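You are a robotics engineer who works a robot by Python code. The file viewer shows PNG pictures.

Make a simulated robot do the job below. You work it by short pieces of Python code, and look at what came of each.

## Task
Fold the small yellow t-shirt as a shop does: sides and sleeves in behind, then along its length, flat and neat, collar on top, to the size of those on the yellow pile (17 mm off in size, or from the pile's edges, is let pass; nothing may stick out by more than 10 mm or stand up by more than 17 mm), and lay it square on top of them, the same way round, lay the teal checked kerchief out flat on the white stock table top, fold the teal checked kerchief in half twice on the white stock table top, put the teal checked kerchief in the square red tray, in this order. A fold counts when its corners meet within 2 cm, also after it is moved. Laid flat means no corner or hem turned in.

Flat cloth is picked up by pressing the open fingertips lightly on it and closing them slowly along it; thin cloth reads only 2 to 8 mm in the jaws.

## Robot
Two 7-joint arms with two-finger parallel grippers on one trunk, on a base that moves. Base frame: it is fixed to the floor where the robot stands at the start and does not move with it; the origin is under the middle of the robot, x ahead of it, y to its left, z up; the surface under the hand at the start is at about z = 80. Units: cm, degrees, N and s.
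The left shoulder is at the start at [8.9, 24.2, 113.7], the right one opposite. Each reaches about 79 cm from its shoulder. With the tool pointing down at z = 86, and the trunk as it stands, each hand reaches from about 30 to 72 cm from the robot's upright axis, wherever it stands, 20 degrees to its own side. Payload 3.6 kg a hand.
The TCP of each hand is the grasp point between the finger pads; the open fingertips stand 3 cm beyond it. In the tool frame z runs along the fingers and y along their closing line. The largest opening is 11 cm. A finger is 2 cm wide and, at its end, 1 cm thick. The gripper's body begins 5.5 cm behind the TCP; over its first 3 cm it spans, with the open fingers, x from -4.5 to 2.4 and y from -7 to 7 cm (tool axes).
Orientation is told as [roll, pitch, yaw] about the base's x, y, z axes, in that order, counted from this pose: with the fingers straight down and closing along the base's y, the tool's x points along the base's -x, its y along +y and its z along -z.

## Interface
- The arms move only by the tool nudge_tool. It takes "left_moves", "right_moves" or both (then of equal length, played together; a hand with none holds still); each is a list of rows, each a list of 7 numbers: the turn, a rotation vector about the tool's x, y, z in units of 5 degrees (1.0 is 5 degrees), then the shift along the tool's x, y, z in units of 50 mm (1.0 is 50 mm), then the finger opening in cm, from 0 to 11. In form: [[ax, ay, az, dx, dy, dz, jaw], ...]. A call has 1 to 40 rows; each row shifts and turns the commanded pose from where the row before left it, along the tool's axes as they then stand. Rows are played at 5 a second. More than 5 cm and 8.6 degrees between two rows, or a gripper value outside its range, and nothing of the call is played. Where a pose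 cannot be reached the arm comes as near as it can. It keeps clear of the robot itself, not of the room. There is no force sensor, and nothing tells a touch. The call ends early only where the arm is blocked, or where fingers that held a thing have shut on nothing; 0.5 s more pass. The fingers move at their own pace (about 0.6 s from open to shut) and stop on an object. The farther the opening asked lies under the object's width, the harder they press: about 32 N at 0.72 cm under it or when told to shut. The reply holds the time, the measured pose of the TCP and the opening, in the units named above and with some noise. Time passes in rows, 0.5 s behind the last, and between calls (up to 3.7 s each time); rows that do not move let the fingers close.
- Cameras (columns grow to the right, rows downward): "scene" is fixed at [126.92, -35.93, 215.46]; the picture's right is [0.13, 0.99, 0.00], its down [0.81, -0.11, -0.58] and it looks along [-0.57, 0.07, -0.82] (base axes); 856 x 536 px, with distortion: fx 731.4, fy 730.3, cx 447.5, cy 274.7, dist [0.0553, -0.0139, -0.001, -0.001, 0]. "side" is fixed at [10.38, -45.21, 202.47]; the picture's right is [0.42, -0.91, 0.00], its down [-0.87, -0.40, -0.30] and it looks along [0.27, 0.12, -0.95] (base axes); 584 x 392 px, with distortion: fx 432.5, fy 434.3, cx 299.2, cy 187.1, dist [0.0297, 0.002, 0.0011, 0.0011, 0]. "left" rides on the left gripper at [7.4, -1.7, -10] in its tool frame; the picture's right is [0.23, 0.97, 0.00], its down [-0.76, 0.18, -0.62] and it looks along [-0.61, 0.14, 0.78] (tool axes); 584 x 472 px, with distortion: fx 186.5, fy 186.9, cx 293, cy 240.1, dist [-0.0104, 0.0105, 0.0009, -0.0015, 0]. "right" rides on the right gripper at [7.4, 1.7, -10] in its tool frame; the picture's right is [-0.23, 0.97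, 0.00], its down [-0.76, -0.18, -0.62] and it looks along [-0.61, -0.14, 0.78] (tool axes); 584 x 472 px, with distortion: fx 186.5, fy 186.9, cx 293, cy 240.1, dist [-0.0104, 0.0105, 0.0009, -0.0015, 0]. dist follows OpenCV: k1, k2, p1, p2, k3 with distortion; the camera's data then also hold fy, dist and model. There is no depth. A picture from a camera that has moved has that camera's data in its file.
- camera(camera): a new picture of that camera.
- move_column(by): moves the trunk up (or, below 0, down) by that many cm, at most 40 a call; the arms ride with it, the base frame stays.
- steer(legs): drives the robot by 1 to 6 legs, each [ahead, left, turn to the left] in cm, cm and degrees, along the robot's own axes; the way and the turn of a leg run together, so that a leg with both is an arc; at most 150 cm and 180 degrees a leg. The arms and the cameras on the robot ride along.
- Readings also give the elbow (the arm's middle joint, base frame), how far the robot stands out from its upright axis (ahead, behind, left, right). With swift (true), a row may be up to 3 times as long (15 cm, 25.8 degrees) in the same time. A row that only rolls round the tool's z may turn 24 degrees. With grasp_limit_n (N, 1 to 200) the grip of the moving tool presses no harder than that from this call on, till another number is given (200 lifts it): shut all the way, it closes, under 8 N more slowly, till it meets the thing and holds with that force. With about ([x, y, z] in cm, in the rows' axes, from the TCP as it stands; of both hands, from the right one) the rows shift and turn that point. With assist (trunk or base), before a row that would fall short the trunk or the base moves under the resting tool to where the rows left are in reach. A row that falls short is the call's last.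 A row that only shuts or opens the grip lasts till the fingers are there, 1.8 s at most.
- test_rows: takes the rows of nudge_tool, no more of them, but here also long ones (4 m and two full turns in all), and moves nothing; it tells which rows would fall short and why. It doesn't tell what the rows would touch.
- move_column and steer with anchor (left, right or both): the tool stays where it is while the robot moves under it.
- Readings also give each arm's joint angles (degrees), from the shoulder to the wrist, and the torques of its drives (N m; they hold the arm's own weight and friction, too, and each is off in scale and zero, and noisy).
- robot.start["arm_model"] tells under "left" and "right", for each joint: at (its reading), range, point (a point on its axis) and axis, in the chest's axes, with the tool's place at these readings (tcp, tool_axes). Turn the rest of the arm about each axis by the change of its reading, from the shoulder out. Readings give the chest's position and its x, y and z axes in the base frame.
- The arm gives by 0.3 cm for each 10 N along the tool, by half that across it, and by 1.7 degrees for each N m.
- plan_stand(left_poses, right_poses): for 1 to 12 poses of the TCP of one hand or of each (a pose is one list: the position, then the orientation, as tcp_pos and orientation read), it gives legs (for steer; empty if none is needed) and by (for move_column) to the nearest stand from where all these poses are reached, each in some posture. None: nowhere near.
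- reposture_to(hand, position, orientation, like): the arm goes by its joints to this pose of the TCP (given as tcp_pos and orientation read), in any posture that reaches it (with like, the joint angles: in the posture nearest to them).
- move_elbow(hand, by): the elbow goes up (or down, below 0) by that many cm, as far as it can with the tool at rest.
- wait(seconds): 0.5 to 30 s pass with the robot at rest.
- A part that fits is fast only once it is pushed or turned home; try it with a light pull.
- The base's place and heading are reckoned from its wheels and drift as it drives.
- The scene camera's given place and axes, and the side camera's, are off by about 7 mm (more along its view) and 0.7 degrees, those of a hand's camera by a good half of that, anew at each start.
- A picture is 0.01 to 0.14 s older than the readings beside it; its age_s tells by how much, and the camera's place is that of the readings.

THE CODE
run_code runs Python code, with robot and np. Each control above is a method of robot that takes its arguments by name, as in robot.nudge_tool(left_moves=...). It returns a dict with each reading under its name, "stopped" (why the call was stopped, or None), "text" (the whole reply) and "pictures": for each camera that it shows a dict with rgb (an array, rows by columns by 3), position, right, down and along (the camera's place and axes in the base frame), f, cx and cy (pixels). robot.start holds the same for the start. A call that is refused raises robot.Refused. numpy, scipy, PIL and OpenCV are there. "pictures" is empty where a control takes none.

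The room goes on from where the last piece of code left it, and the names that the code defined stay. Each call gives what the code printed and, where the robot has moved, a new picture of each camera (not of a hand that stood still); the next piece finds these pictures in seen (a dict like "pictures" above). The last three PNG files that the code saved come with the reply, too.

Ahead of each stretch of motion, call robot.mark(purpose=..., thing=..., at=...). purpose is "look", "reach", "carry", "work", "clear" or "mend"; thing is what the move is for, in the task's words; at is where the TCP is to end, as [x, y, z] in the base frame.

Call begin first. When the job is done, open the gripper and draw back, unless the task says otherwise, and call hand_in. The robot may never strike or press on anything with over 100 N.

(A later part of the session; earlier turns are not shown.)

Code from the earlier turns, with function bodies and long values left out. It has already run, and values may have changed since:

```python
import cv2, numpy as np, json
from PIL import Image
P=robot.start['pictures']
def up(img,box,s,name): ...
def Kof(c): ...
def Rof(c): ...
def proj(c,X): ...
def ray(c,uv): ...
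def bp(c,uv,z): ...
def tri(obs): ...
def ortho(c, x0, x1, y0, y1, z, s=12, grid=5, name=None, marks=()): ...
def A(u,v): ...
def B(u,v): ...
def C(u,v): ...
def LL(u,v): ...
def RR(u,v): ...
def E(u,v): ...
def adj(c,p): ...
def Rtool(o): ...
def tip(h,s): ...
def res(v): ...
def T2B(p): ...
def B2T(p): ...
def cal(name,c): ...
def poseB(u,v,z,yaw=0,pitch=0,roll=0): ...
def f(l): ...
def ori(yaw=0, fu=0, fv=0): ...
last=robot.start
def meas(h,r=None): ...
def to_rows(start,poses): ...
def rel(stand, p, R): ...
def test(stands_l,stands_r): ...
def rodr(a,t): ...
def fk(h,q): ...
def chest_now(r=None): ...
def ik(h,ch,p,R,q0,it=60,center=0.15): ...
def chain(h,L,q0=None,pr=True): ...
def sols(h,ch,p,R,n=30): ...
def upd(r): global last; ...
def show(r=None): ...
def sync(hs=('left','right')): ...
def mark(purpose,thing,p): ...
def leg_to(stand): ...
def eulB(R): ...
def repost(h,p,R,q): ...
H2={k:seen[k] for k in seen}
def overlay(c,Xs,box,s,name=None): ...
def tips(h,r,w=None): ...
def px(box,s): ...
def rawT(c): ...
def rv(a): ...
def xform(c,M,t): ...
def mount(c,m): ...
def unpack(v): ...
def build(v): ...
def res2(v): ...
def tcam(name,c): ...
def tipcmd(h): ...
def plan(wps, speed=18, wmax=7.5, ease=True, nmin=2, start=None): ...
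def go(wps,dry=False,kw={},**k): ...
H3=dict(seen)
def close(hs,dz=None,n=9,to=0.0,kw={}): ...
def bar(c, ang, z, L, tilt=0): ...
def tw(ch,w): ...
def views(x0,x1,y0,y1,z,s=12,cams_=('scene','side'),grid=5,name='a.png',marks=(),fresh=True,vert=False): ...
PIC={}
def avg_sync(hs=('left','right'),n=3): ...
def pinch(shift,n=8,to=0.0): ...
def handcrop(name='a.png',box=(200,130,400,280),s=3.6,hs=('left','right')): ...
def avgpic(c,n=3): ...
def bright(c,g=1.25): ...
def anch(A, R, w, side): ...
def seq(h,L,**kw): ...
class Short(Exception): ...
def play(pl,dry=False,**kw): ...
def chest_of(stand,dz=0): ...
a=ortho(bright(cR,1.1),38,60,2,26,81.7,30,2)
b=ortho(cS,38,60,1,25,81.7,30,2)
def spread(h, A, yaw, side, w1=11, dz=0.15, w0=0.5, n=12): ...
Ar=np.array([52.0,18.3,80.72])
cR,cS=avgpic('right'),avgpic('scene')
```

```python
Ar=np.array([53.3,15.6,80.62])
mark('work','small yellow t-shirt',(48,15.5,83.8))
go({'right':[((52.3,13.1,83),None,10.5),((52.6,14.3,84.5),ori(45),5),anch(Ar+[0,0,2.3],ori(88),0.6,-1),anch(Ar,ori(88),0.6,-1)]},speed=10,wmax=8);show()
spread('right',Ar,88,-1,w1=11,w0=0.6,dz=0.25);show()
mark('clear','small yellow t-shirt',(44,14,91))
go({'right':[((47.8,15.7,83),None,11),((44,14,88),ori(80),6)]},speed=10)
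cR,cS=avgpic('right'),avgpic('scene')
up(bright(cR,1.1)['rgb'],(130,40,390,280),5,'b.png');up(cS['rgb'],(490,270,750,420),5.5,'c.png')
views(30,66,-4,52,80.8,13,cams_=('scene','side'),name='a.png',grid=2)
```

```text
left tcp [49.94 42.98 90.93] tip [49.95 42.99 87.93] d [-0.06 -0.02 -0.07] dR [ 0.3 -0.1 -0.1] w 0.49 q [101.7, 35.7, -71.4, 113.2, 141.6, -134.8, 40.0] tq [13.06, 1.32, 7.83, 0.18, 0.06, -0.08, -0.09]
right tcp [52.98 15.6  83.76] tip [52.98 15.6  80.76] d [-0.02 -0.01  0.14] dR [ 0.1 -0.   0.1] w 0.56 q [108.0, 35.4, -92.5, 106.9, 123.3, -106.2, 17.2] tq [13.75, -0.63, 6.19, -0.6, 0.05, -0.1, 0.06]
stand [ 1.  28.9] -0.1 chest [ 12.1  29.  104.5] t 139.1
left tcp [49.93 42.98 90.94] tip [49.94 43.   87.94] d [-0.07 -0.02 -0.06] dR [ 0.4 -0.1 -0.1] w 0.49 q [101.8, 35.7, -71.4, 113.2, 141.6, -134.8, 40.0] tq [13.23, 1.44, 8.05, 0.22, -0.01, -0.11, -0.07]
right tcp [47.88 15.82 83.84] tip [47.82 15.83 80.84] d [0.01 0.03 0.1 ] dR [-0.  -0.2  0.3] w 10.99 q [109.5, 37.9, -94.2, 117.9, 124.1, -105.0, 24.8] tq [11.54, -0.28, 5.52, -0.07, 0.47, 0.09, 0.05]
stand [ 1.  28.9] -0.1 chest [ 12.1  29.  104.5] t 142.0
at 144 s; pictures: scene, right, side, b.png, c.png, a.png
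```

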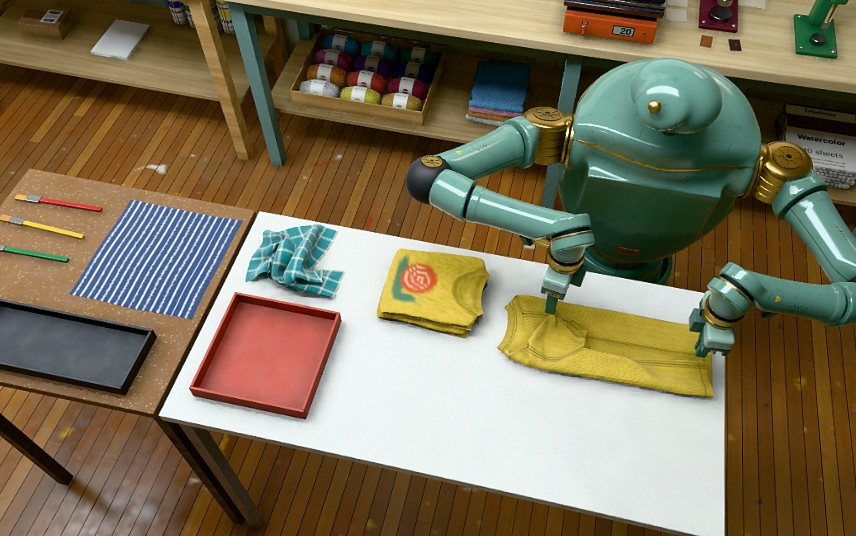

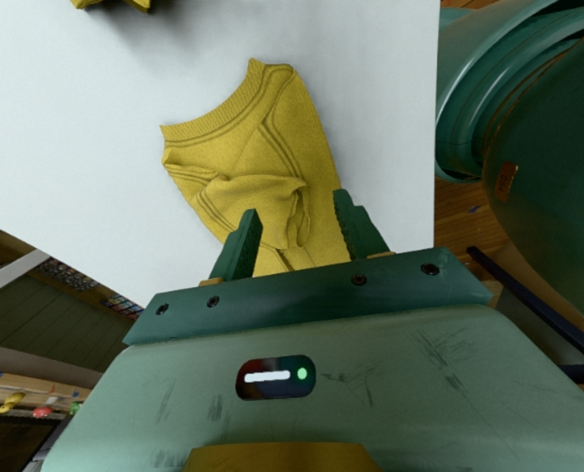

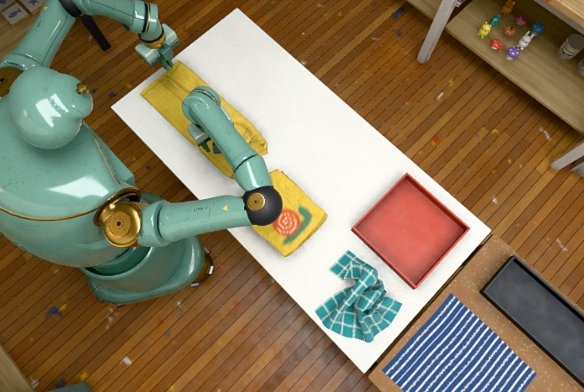

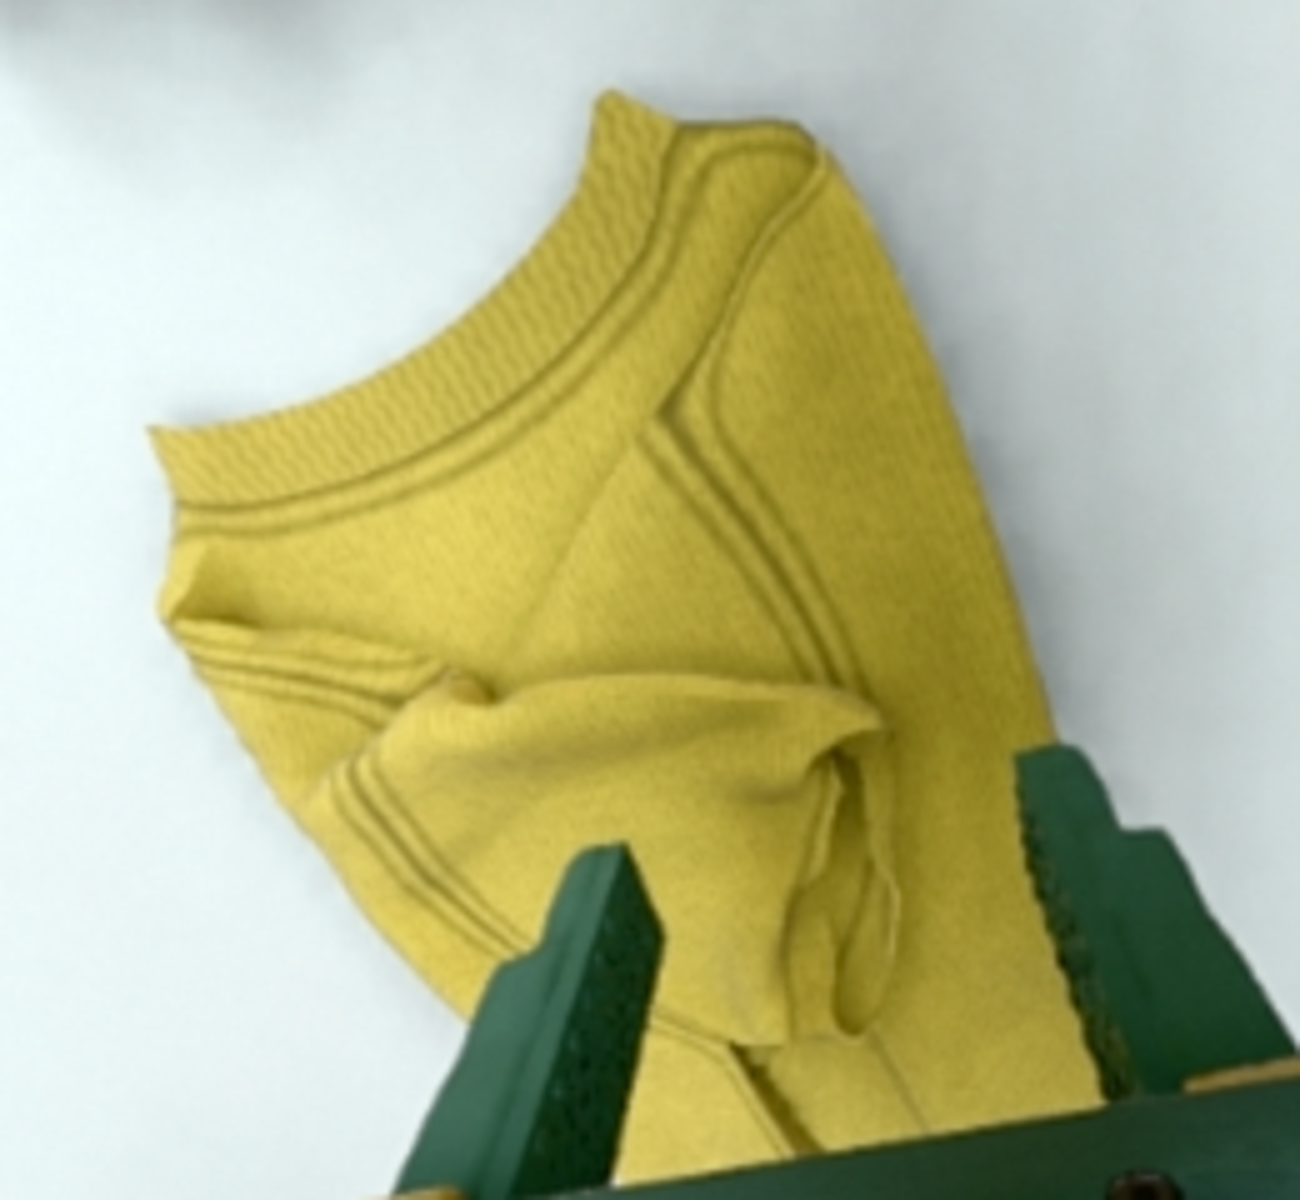

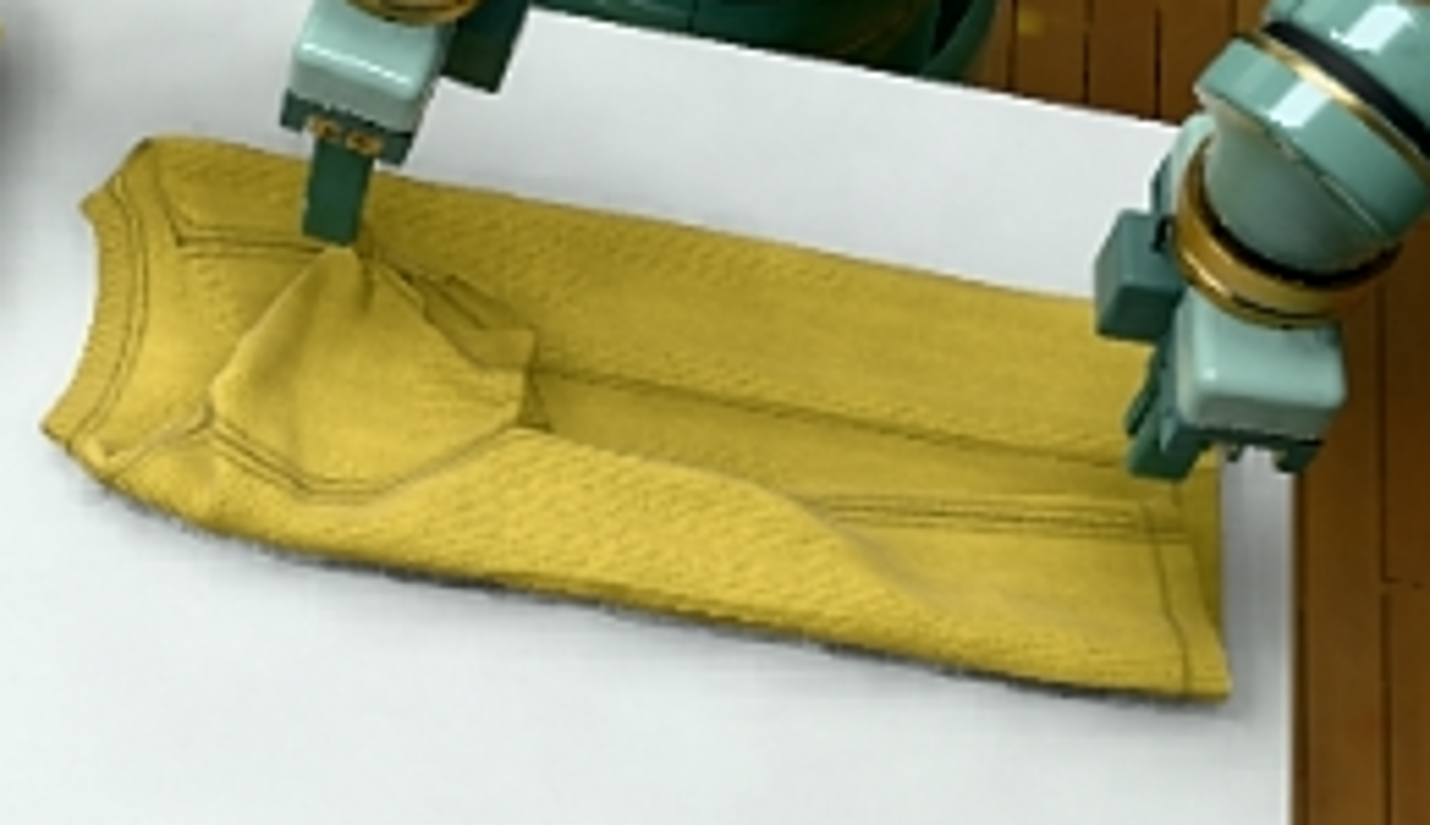

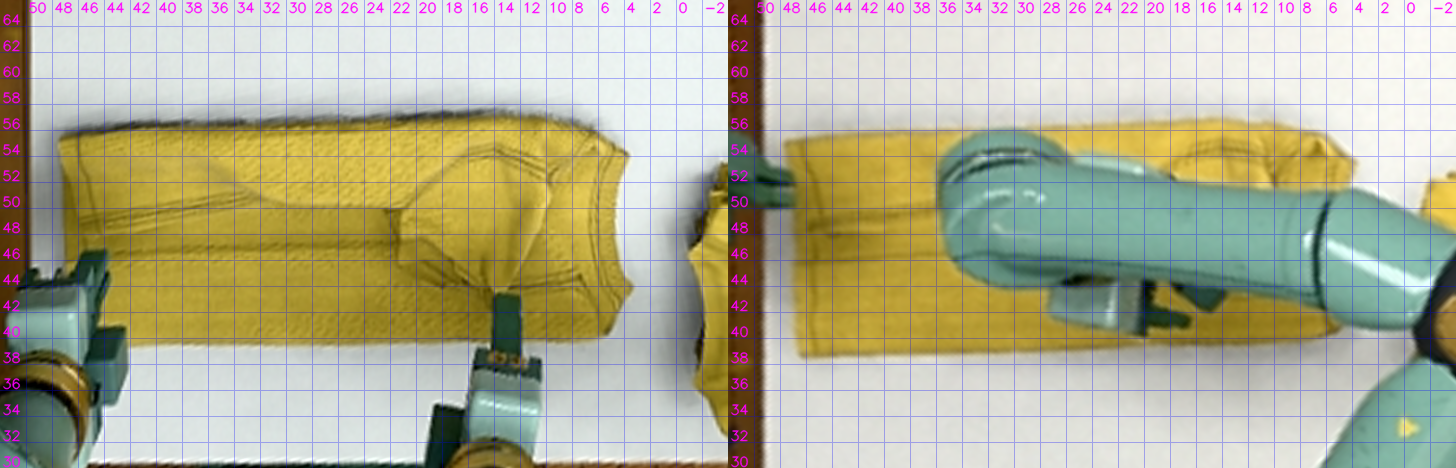

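```python
def trial(label,L):
    # L: list of (stand,dz,near(u,v,z),far(u,v,z),fv)
    for near,far in(('left','right'),('right','left')):
        out=[]
        for h,i,yaw,lean in((near,2,0,4),(far,3,180,-4)):
            q0=[95,20,-85,100,115,-110,(110 if i==2 else -80)]
            o=chain(h,[tw(chest_of(x[0],x[1]),(x[i],ori(yaw,lean,x[4]))) for x in L],q0,pr=False)
            out.append((h,[(int(x[2]) if x[1]<.2 else -round(x[1],1)) for x in o],[int(x[0][3]) for x in o]))
        print(label,'near',near,out)
for dz in(-9.7,-3):
  for A_,B_ in[((1,29,0),(1,8,0)),((1,29,0),(1,5,10)),((1,29,0),(1,12,0))]:
    trial(str((dz,B_)),[(A_,dz,(40.7,46,80),(53.7,46,80),-5),(A_,dz,(40.9,36,94),(53.9,36,94),5),(B_,dz,(41.2,18,94),(54.2,18,94),10),(B_,dz,(41.5,8.6,82),(54.5,8.6,82),30),(B_,dz,(41.5,25,80),(54.5,25,80),-8),(B_,dz,(41.5,15,107),(54.5,15,107),10)])
  for C_ in[(0,-22,0),(-2,-25,10)]:
    trial(str((dz,C_)),[(C_,dz,(37,0,105),(50,0,105),10),(C_,dz,(37,-10,95),(50,-10,95),25),(C_,dz,(37,-21,85),(50,-21,85),40)])
```

```text
(-9.7, (1, 8, 0)) near left [('left', [3, 16, 13, 13, 4, np.float64(-5.3)], [140, 122, 123, 98, 139, 103]), ('right', [np.float64(-8.1), 20, 19, 46, np.float64(-15.0), 5], [32, 71, 67, 96, 19, 54])]
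(-9.7, (1, 8, 0)) near right [('right', [1, 25, 25, 11, np.float64(-0.8), 8], [79, 106, 104, 132, 74, 93]), ('left', [37, 11, 9, 11, 38, np.float64(-8.1)], [103, 87, 88, 61, 101, 66])]
(-9.7, (1, 5, 10)) near left [('left', [3, 16, 15, 7, 14, np.float64(-3.9)], [140, 122, 116, 93, 129, 97]), ('right', [np.float64(-8.1), 20, 25, 37, 1, 3], [32, 71, 78, 106, 36, 66])]
(-9.7, (1, 5, 10)) near right [('right', [1, 25, 30, 4, 7, 7], [79, 106, 109, 139, 79, 99]), ('left', [37, 11, 11, 0, 38, np.float64(-8.1)], [103, 87, 76, 46, 89, 52])]
(-9.7, (1, 12, 0)) near left [('left', [3, 16, 13, 7, 6, np.float64(-5.4)], [140, 122, 118, 89, 137, 97]), ('right', [np.float64(-8.1), 20, 24, 44, np.float64(-1.2), 2], [32, 71, 76, 99, 40, 63])]
(-9.7, (1, 12, 0)) near right [('right', [1, 25, 29, 8, 6, 6], [79, 106, 111, 135, 85, 100]), ('left', [37, 11, 9, 3, 39, np.float64(-9.0)], [103, 87, 83, 48, 100, 58])]
(-9.7, (0, -22, 0)) near left [('left', [np.float64(-4.4), 3, 1], [125, 124, 98]), ('right', [np.float64(-11.7), 27, 36], [19, 84, 107])]
(-9.7, (0, -22, 0)) near right [('right', [1, 28, 2], [67, 115, 141]), ('left', [np.float64(-4.0), 1, np.float64(-0.7)], [93, 92, 65])]
(-9.7, (-2, -25, 10)) near left [('left', [np.float64(-1.1), 7, 1], [114, 115, 90]), ('right', [np.float64(-6.8), 35, 31], [13, 88, 112])]
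(-9.7, (-2, -25, 10)) near right [('right', [8, 26, np.float64(-0.7)], [69, 117, 144]), ('left', [np.float64(-2.9), 3, np.float64(-4.7)], [76, 76, 45])]
(-3, (1, 8, 0)) near left [('left', [12, 22, 21, 14, 13, 3], [131, 121, 122, 91, 130, 108]), ('right', [np.float64(-14.7), 21, 18, 43, np.float64(-23.0), np.float64(-40.6)], [16, 66, 63, 86, 2, 2])]
(-3, (1, 8, 0)) near right [('right', [1, 27, 25, 20, np.float64(-1.1), 20], [71, 105, 103, 123, 65, 98]), ('left', [48, 23, 21, 8, 49, np.float64(-0.5)], [93, 83, 84, 46, 91, 69])]
(-3, (1, 5, 10)) near left [('left', [12, 22, 28, 8, 22, 5], [131, 121, 115, 86, 121, 101]), ('right', [np.float64(-14.7), 21, 29, 47, np.float64(-11.4), np.float64(-30.0)], [16, 66, 74, 96, 8, 2])]
(-3, (1, 5, 10)) near right [('right', [1, 27, 32, 13, 6, 19], [71, 105, 108, 130, 71, 103]), ('left', [48, 23, 23, np.float64(-7.0), 45, 1], [93, 83, 72, 28, 78, 55])]
(-3, (1, 12, 0)) near left [('left', [12, 22, 26, 8, 15, 3], [131, 121, 117, 81, 128, 102]), ('right', [np.float64(-14.7), 21, 25, 49, np.float64(-11.2), 14], [16, 66, 71, 89, 17, 65])]
(-3, (1, 12, 0)) near right [('right', [1, 27, 32, 16, 7, 18], [71, 105, 110, 127, 78, 104]), ('left', [48, 23, 21, np.float64(-4.6), 48, np.float64(-0.7)], [93, 83, 79, 26, 90, 62])]
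(-3, (0, -22, 0)) near left [('left', [6, 17, 6], [130, 123, 91]), ('right', [np.float64(-14.7), 27, 45], [14, 80, 98])]
(-3, (0, -22, 0)) near right [('right', [2, 28, 10], [72, 115, 133]), ('left', [4, 12, 4], [95, 89, 52])]
(-3, (-2, -25, 10)) near left [('left', [11, 20, 2], [118, 113, 83]), ('right', [np.float64(-6.0), 37, 40], [15, 84, 103])]
(-3, (-2, -25, 10)) near right [('right', [9, 27, 7], [73, 116, 136]), ('left', [7, 16, np.float64(-9.3)], [77, 72, 29])]
at 144 s; pictures: none, as the robot has not moved
```

```python
c=tcam('left',H3['left']);print('leg',bp(c,[[336,119],[345,123]],0).round(1),'wheel',bp(c,[[246,72],[271,81]],6).round(1))
c=tcam('scene',P['scene']);print('desk legs',bp(c,[[279,163]],0).round(1));c=tcam('scene',H2['scene']);print(bp(c,[[548,210]],0).round(1))
def trial2(label,L):
    out=[]
    for h,i,yaw,lean in(('left',2,0,3),('right',3,180,-3)):
        q0=[95,20,-85,100,115,-110,(110 if i==2 else -80)]
        o=chain(h,[tw(chest_of(x[0],x[1]),(x[i],ori(yaw,lean,x[4]))) for x in L],q0,pr=False)
        out.append((h,[(int(x[2]) if x[1]<.2 else -float(round(x[1],1))) for x in o],[int(x[0][3]) for x in o]))
    print(label,out)
dz=-3
for A_,B_ in[((1,28,18),(1,6,18)),((1,28,18),(1,3,18)),((0,28,25),(0,2,22))]:
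    trial2(str(B_),[(A_,dz,(40.7,46,80),(53.7,46,80),-5),(A_,dz,(40.9,34,94),(53.9,34,94),5),(B_,dz,(41.2,14,90),(54.2,14,90),15),(B_,dz,(41.5,8.6,82),(54.5,8.6,82),30),(B_,dz,(41.5,25,80),(54.5,25,80),-8),(B_,dz,(41.5,20,104),(54.5,20,104),15)])
for C_ in[(-2,-27,15),(-2,-29,20),(-3,-27,10)]:
    trial2(str(C_),[(C_,dz,(37,-10,104),(50,-10,104),15),(C_,dz,(37,1,104),(50,1,104),25),(C_,dz,(37,-10,95),(50,-10,95),30),(C_,dz,(37,-21,85),(50,-21,85),38)])
```

```text
leg [[31.9 46.9  0. ]
 [32.3 51.2  0. ]] wheel [[25.9  9.8  6. ]
 [26.2 18.7  6. ]]
desk legs [[-54.8 -99.7   0. ]]
[[-55.1   8.2   0. ]]
(1, 6, 18) [('left', [30, 22, 17, -1.4, 32, 9], [113, 100, 97, 73, 111, 98]), ('right', [22, 30, 43, 36, 16, 25], [60, 96, 99, 107, 49, 82])]
(1, 3, 18) [('left', [30, 22, 23, 3, 31, 10], [113, 100, 101, 80, 112, 101]), ('right', [22, 30, 45, 39, 6, 27], [60, 96, 94, 104, 32, 75])]
(0, 2, 22) [('left', [38, 12, 19, 0, 38, 12], [102, 89, 96, 74, 105, 95]), ('right', [35, 29, 44, 38, 12, 27], [70, 102, 95, 105, 36, 77])]
(-2, -27, 15) [('left', [9, 13, 18, 2], [107, 114, 108, 83]), ('right', [26, 17, 43, 36], [75, 56, 92, 107])]
(-2, -29, 20) [('left', [11, 15, 20, 0], [104, 109, 105, 81]), ('right', [27, 21, 47, 32], [78, 59, 95, 111])]
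(-3, -27, 10) [('left', [9, 12, 18, 6], [110, 117, 111, 86]), ('right', [23, 6, 36, 44], [63, 38, 82, 99])]
at 144 s; pictures: none, as the robot has not moved
```

```python
mark('reach','small yellow t-shirt',(40.8,46,89))
upd(robot.move_column(by=6.7));upd(robot.steer(legs=[leg_to((0,27,22))]));sync();show()
pl=plan({'left':[((40.6,46.1,86),ori(0,3,-5),3.3)],'right':[((53.8,46.6,86),ori(180,-3,-5),3.3)]},speed=16)
play(pl);show()
cL,cR=avgpic('left'),avgpic('right')
a=ortho(cL,34,60,34,52,80.4,34,2,marks=tips('left',last));b=ortho(bright(cR),34,60,34,52,80.4,34,2,marks=tips('right',last))
Image.fromarray(np.hstack([a,b])).save('a.png')
```

```text
left tcp [40.21 58.2  97.64] tip [40.22 58.2  94.64] d [0. 0. 0.] dR [0. 0. 0.] w 0.49 q [113.6, 36.0, -92.7, 106.5, 135.2, -110.8, 19.2] tq [13.76, 0.03, 8.03, -0.83, 0.02, -0.05, -0.12]
right tcp [45.38 29.03 97.72] tip [45.39 29.03 94.72] d [0. 0. 0.] dR [0. 0. 0.] w 5.97 q [122.3, 41.2, -100.6, 121.3, 135.3, -101.9, 29.8] tq [12.38, -1.03, 6.48, -2.21, 0.05, -0.07, 0.04]
stand [ 0.3 27.2] 21.7 chest [  7.5  30.1 111.2] t 147.0
left tcp [40.46 46.36 88.96] tip [40.62 46.1  85.98] d [ 0.02 -0.01 -0.02] dR [ 0.1 -0.1  0.1] w 3.37 q [111.7, 20.7, -105.2, 109.2, 117.1, -83.3, 89.4] tq [13.14, 1.8, 8.4, -0.5, 0.07, -0.02, -0.13]
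right tcp [54.02 46.88 88.97] tip [53.86 46.61 85.99] d [ 0.07  0.02 -0.01] dR [-0.2  0.2 -0.2] w 3.37 q [97.0, 3.6, -85.4, 61.3, 125.4, -119.0, -60.1] tq [17.94, -0.48, 5.83, 0.43, -0.05, -0.06, 0.1]
stand [ 0.2 27.2] 21.7 chest [  7.5  30.  111.2] t 150.2
at 150 s; pictures: scene, right, left, side, a.png
```

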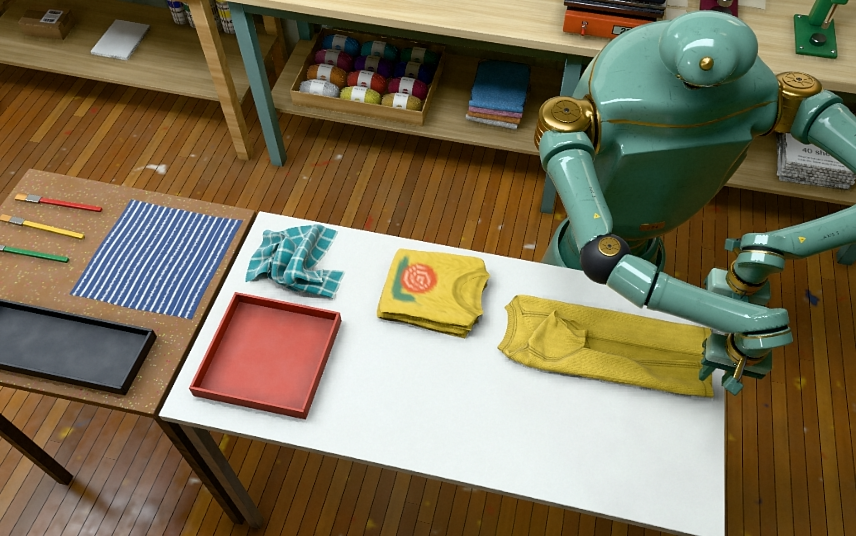

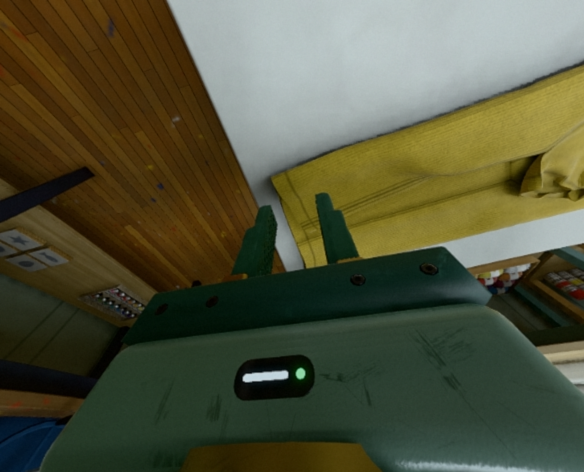

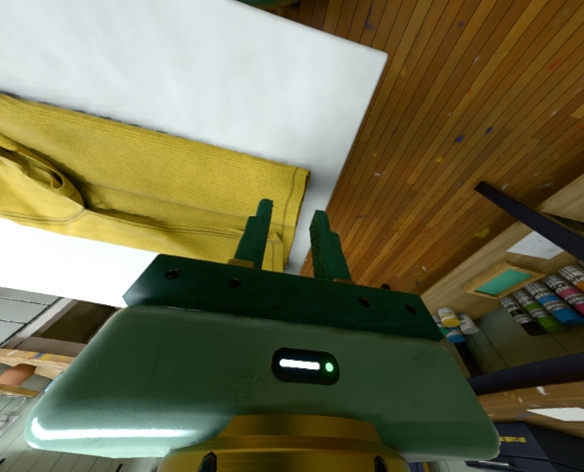

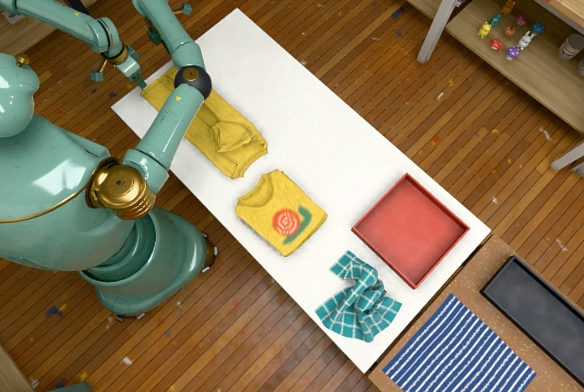

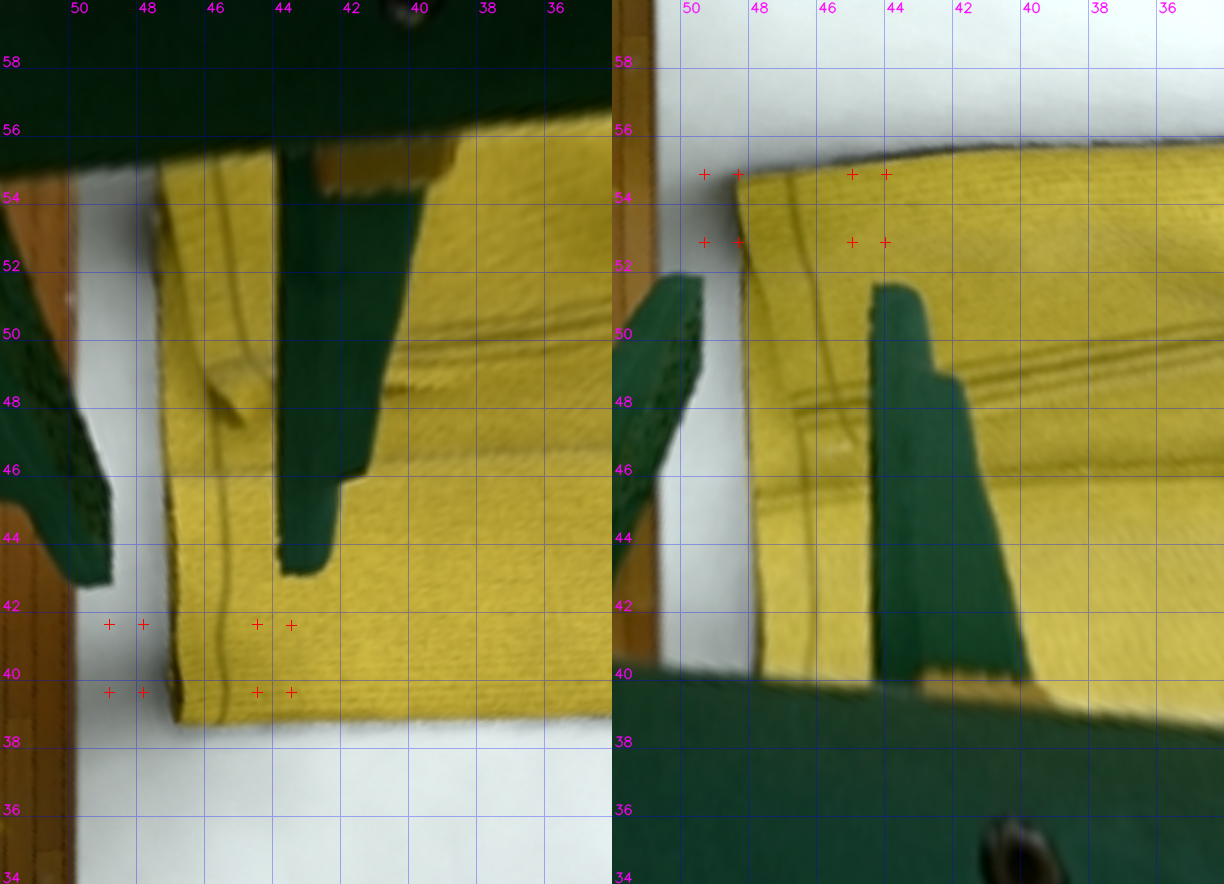

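```python
Rl=ori(0,2,-10);Rr=ori(180,-2,-10);Al=np.array([40.5,44.4,80.3]);Ar=np.array([53.2,45.6,80.42])
mark('reach','small yellow t-shirt',(40.4,46.6,83))
go({'left':[anch(Al+[0,0,1.6],Rl,3.4,-1),anch(Al+[0,0,.08],Rl,3.4,-1)],'right':[anch(Ar+[0,0,1.6],Rr,3.4,1),anch(Ar+[0,0,.08],Rr,3.4,1)]},speed=7);show();handcrop('b.png')
def seq2(D,**kw): return play({h:[(np.array(t)-3*R[:,2],R,float(w)) for t,R,w in L] for h,L in D.items()},**kw)
def shut(A,R,side,w0,wend=0.7,step=0.4):
    ws=np.arange(w0-step,wend+0.15,-step)
    return [anch(A,R,w,side) for w in ws]+[anch(A,R,wend,side)[:2]+(0,)]
seq2({'left':shut(Al,Rl,-1,3.4),'right':shut(Ar,Rr,1,3.4)});show();handcrop('a.png')
```

```text
left tcp [40.39 46.64 83.29] tip [40.49 46.12 80.34] d [-0.01  0.04  0.25] dR [ 0.1 -0.  -0.1] w 3.37 q [102.2, 23.0, -105.6, 106.5, 109.7, -77.1, 83.0] tq [10.78, -0.03, 5.41, 0.86, 0.41, 0.31, -0.17]
right tcp [53.35 47.81 83.5 ] tip [53.25 47.29 80.55] d [0.05 0.01 0.34] dR [ 0.1 -0.2 -0.1] w 3.37 q [91.9, -2.9, -88.0, 52.3, 118.9, -117.4, -63.2] tq [12.47, -1.69, 3.63, 0.68, 0.62, 0.13, 0.0]
stand [ 0.3 27.2] 21.7 chest [  7.4  30.  111.3] t 151.8
left tcp [40.42 45.3  83.24] tip [40.51 44.78 80.29] d [0.02 0.03 0.05] dR [ 0.1  0.1 -0.1] w 0.36 q [102.3, 20.9, -105.7, 106.2, 109.4, -76.9, 84.9] tq [12.21, 0.72, 7.29, 0.74, 0.2, 0.09, -0.14]
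right tcp [53.33 46.48 83.5 ] tip [53.23 45.97 80.55] d [0.02 0.02 0.19] dR [ 0.2 -0.2  0.2] w 0.36 q [91.9, 0.7, -88.3, 58.1, 119.3, -117.5, -61.3] tq [13.99, -0.87, 4.14, 0.6, 0.13, -0.16, 0.07]
stand [ 0.3 27.2] 21.7 chest [  7.5  30.  111.2] t 153.5
at 153 s; pictures: scene, right, left, side, b.png, a.png
```

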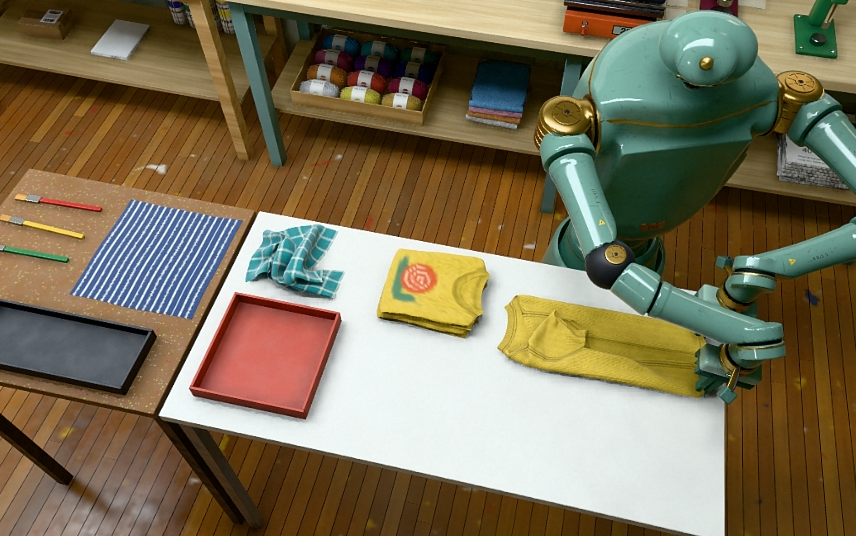

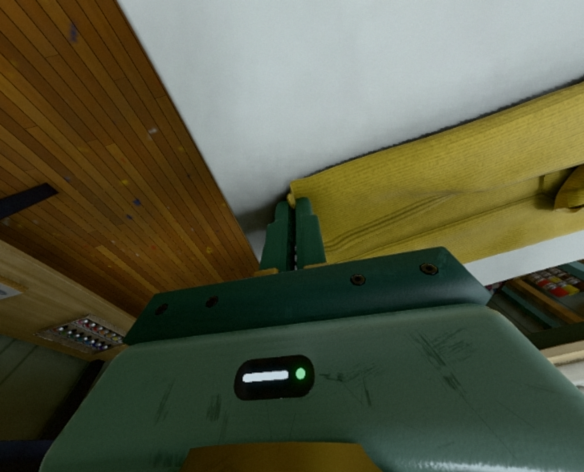

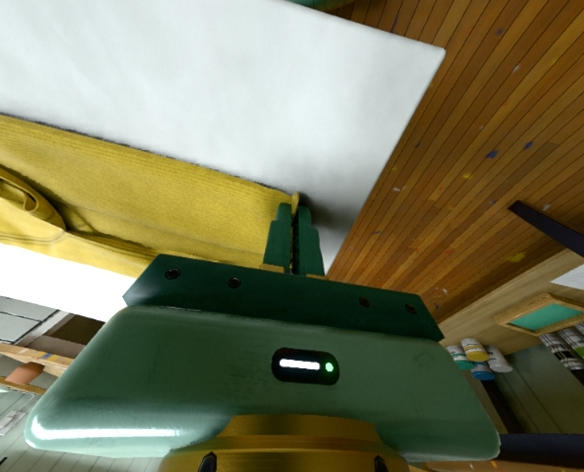

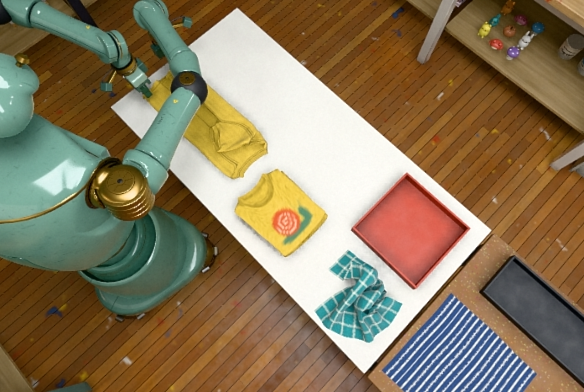

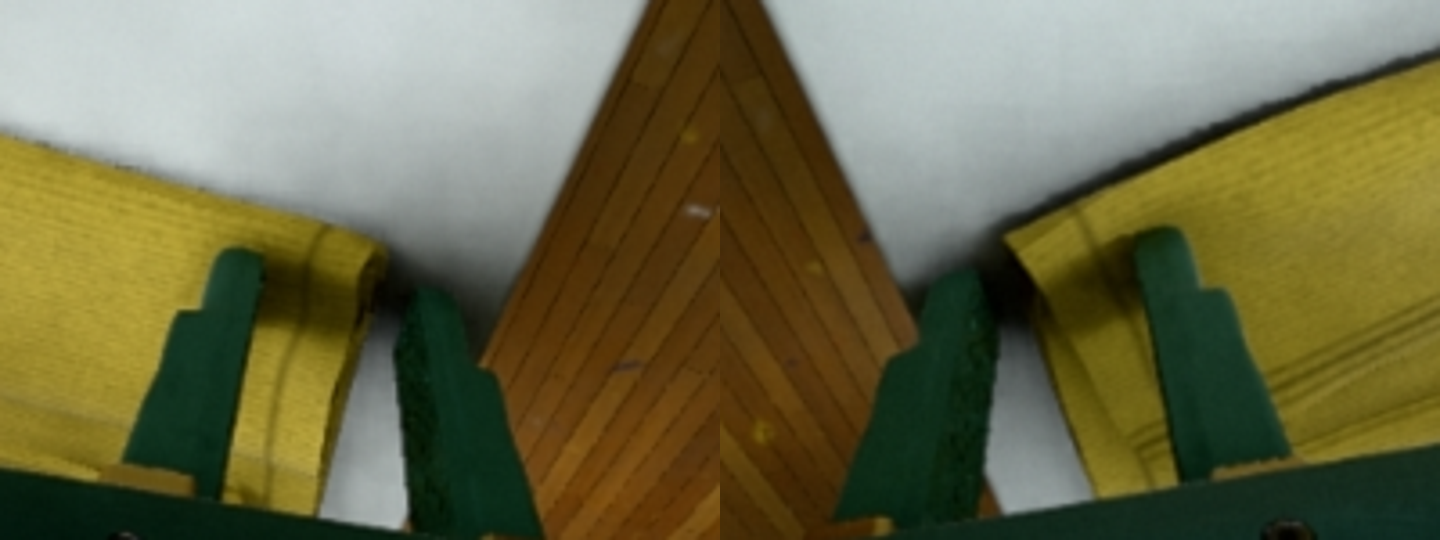

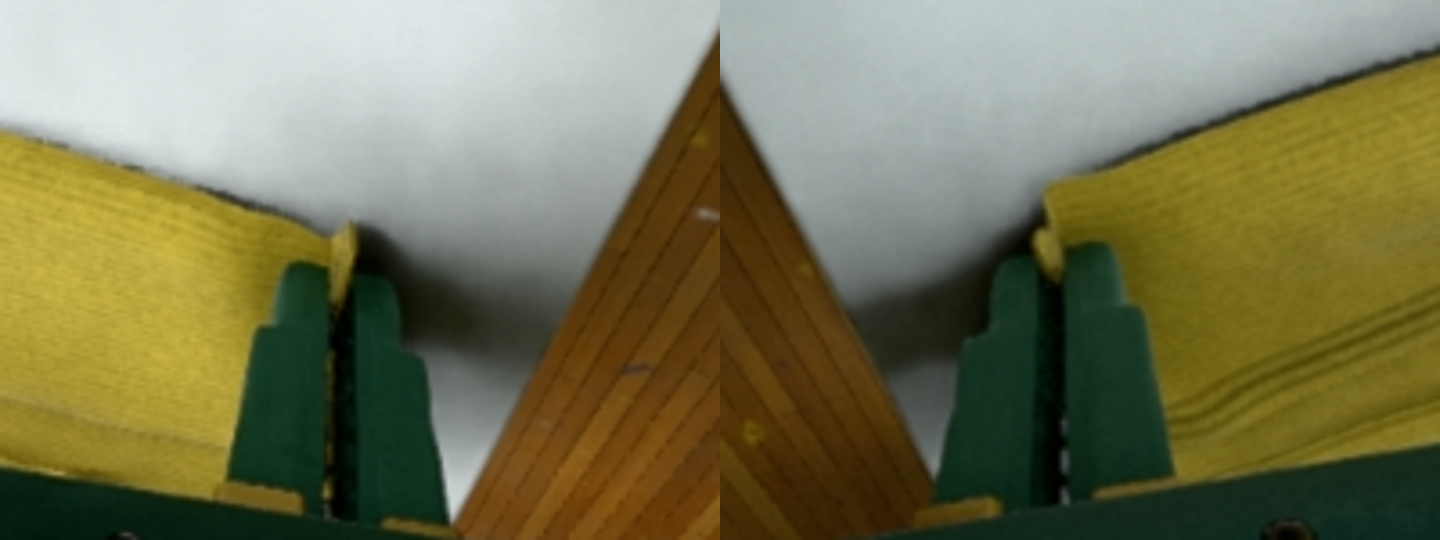

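```python
pl0,pr0=tipcmd('left').copy(),tipcmd('right').copy();print(pl0,pr0)
def pair(du,dv,z,fv,spread_=0):
    return (np.array([pl0[0]+du-spread_/2,pl0[1]+dv,z]),ori(0,2,fv)),(np.array([pr0[0]+du+spread_/2,pr0[1]+dv,z+.1]),ori(180,-2,fv))
def gop(W,**k): return go({'left':[w[0] for w in W],'right':[w[1] for w in W]},**k)
mark('work','small yellow t-shirt',(40.6,39,95.5))
gop([pair(0,-.5,84,-6),pair(.1,-2.5,89,0),pair(.3,-5.7,92.6,6)],speed=11);show();handcrop('a.png',box=(100,100,500,290),s=1.8)
up(robot.camera(camera='scene')['pictures']['scene']['rgb'],(490,250,790,420),4.5,'c.png')
```

```text
[40.50106335 44.74468325 80.2392355 ] [53.19893665 45.94468325 80.3592355 ]
left tcp [40.77 38.71 95.64] tip [40.87 39.02 92.66] d [ 0.07 -0.02  0.06] dR [-0.1  0.1  0.2] w 0.36 q [124.7, 1.4, -104.6, 99.5, 134.4, -93.8, 99.8] tq [12.29, 3.96, 7.79, -2.32, -0.1, -0.05, -0.11]
right tcp [53.64 39.86 95.67] tip [53.54 40.17 92.69] d [ 0.04 -0.07 -0.01] dR [ 0.1  0.  -0. ] w 0.33 q [99.7, 24.5, -78.8, 89.7, 127.6, -115.2, -55.1] tq [16.53, -1.05, 6.92, -0.44, 0.09, -0.09, 0.02]
stand [ 0.2 27.2] 21.7 chest [  7.5  30.  111.2] t 155.6
at 156 s; pictures: scene, right, left, side, a.png, c.png
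```

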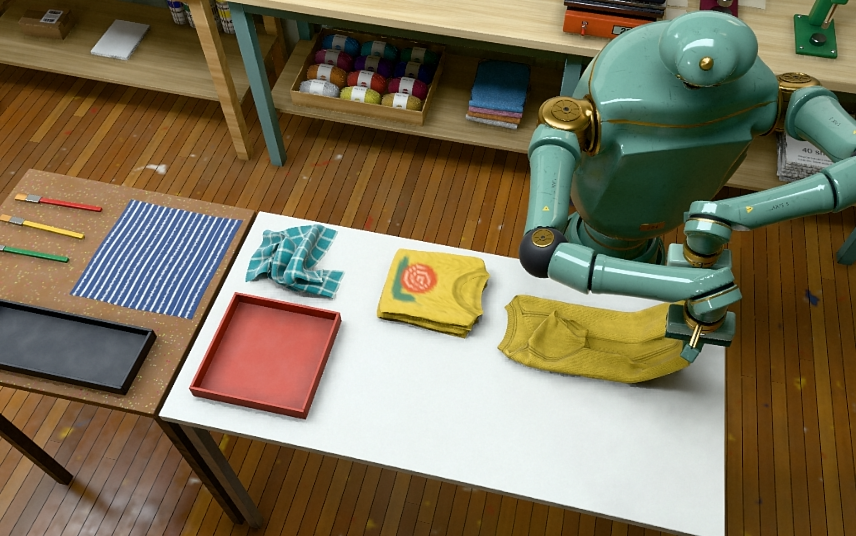

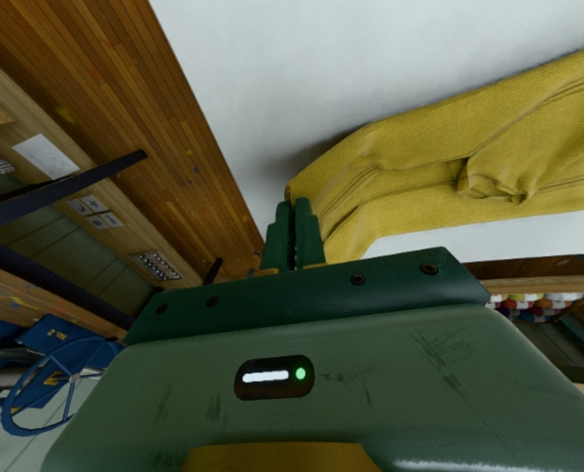

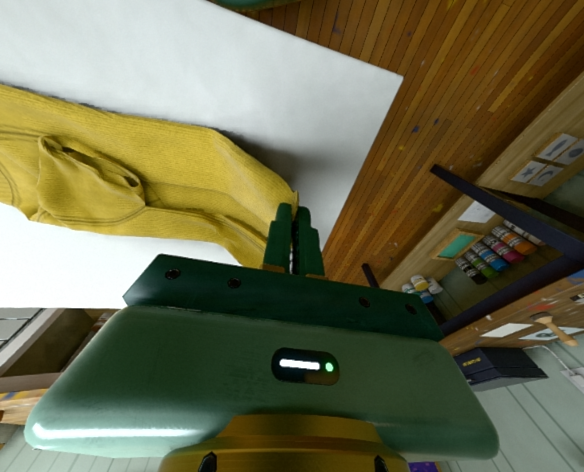

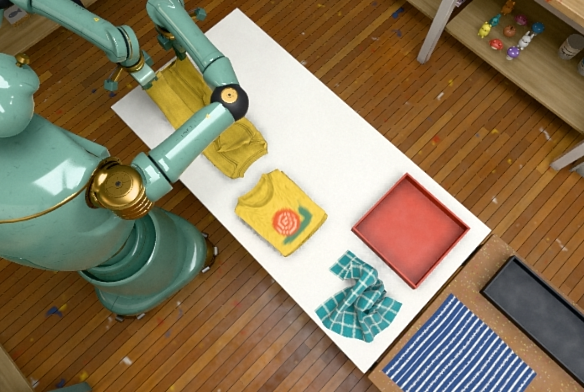

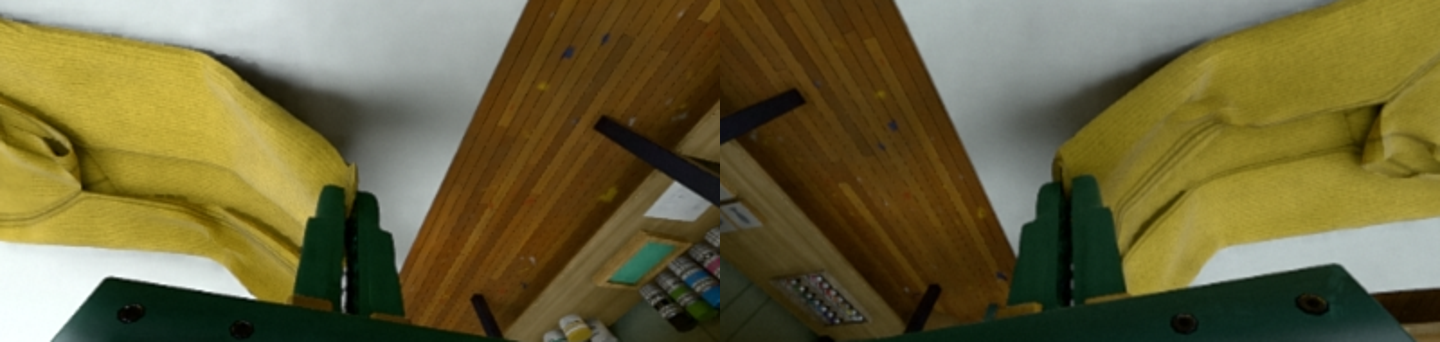

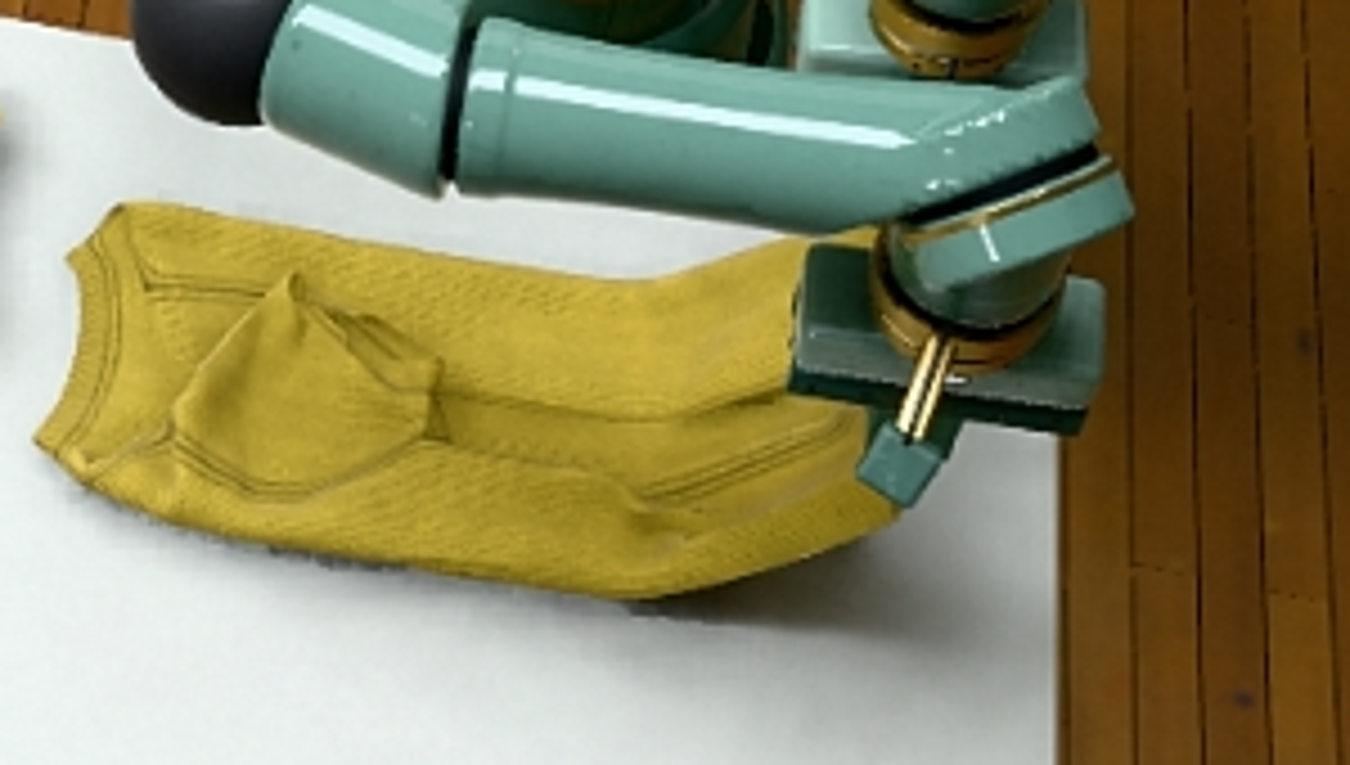

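```python
mark('work','small yellow t-shirt',(41.3,9,85.5))
gop([pair(.4,-8.8,95.6,4),pair(.5,-12.3,97.4,3)],speed=11)
x,y,hd=last['robot x, y, heading'];st_=B2T([x,y,0])
upd(robot.steer(legs=[leg_to((st_[0]+.2,st_[1]-12,hd+19.8))]));sync();show()
upd(robot.steer(legs=[leg_to((0,3,18))],anchor='both'));sync();show()
handcrop('a.png',box=(100,60,500,290),s=1.8)
up(robot.camera(camera='scene')['pictures']['scene']['rgb'],(450,250,750,420),4.5,'c.png')
```

```text
left tcp [ 41.14  20.39 100.33] tip [41.24 20.56 97.34] d [0. 0. 0.] dR [0. 0. 0.] w 0.36 q [129.3, -7.1, -99.6, 90.5, 143.1, -96.2, 100.5] tq [11.72, 4.98, 7.44, -3.16, -0.01, 0.04, -0.09]
right tcp [ 53.96  21.61 100.5 ] tip [53.86 21.77 97.51] d [0. 0. 0.] dR [0. 0. 0.] w 0.33 q [107.6, 33.8, -80.7, 96.4, 139.6, -122.0, -52.3] tq [15.27, -0.82, 7.12, -1.0, -0.02, 0.0, 0.05]
stand [ 0.4 15.1] 22.0 chest [  7.6  18.1 111.2] t 159.0
left tcp [ 41.18  20.39 100.3 ] tip [41.26 20.56 97.31] d [0. 0. 0.] dR [0. 0. 0.] w 0.36 q [129.4, 17.5, -103.8, 105.8, 139.7, -96.9, 95.3] tq [13.12, 1.68, 7.67, -2.93, 0.14, -0.1, -0.19]
right tcp [ 54.    21.63 100.45] tip [53.89 21.78 97.46] d [0. 0. 0.] dR [0. 0. 0.] w 0.33 q [107.7, 3.4, -80.3, 63.1, 134.7, -122.4, -59.1] tq [17.99, -0.36, 6.22, -0.72, 0.06, -0.09, 0.06]
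stand [-0.6  2.9] 17.7 chest [  7.3   5.6 111.2] t 162.2
at 162 s; pictures: scene, right, left, side, a.png, c.png
```

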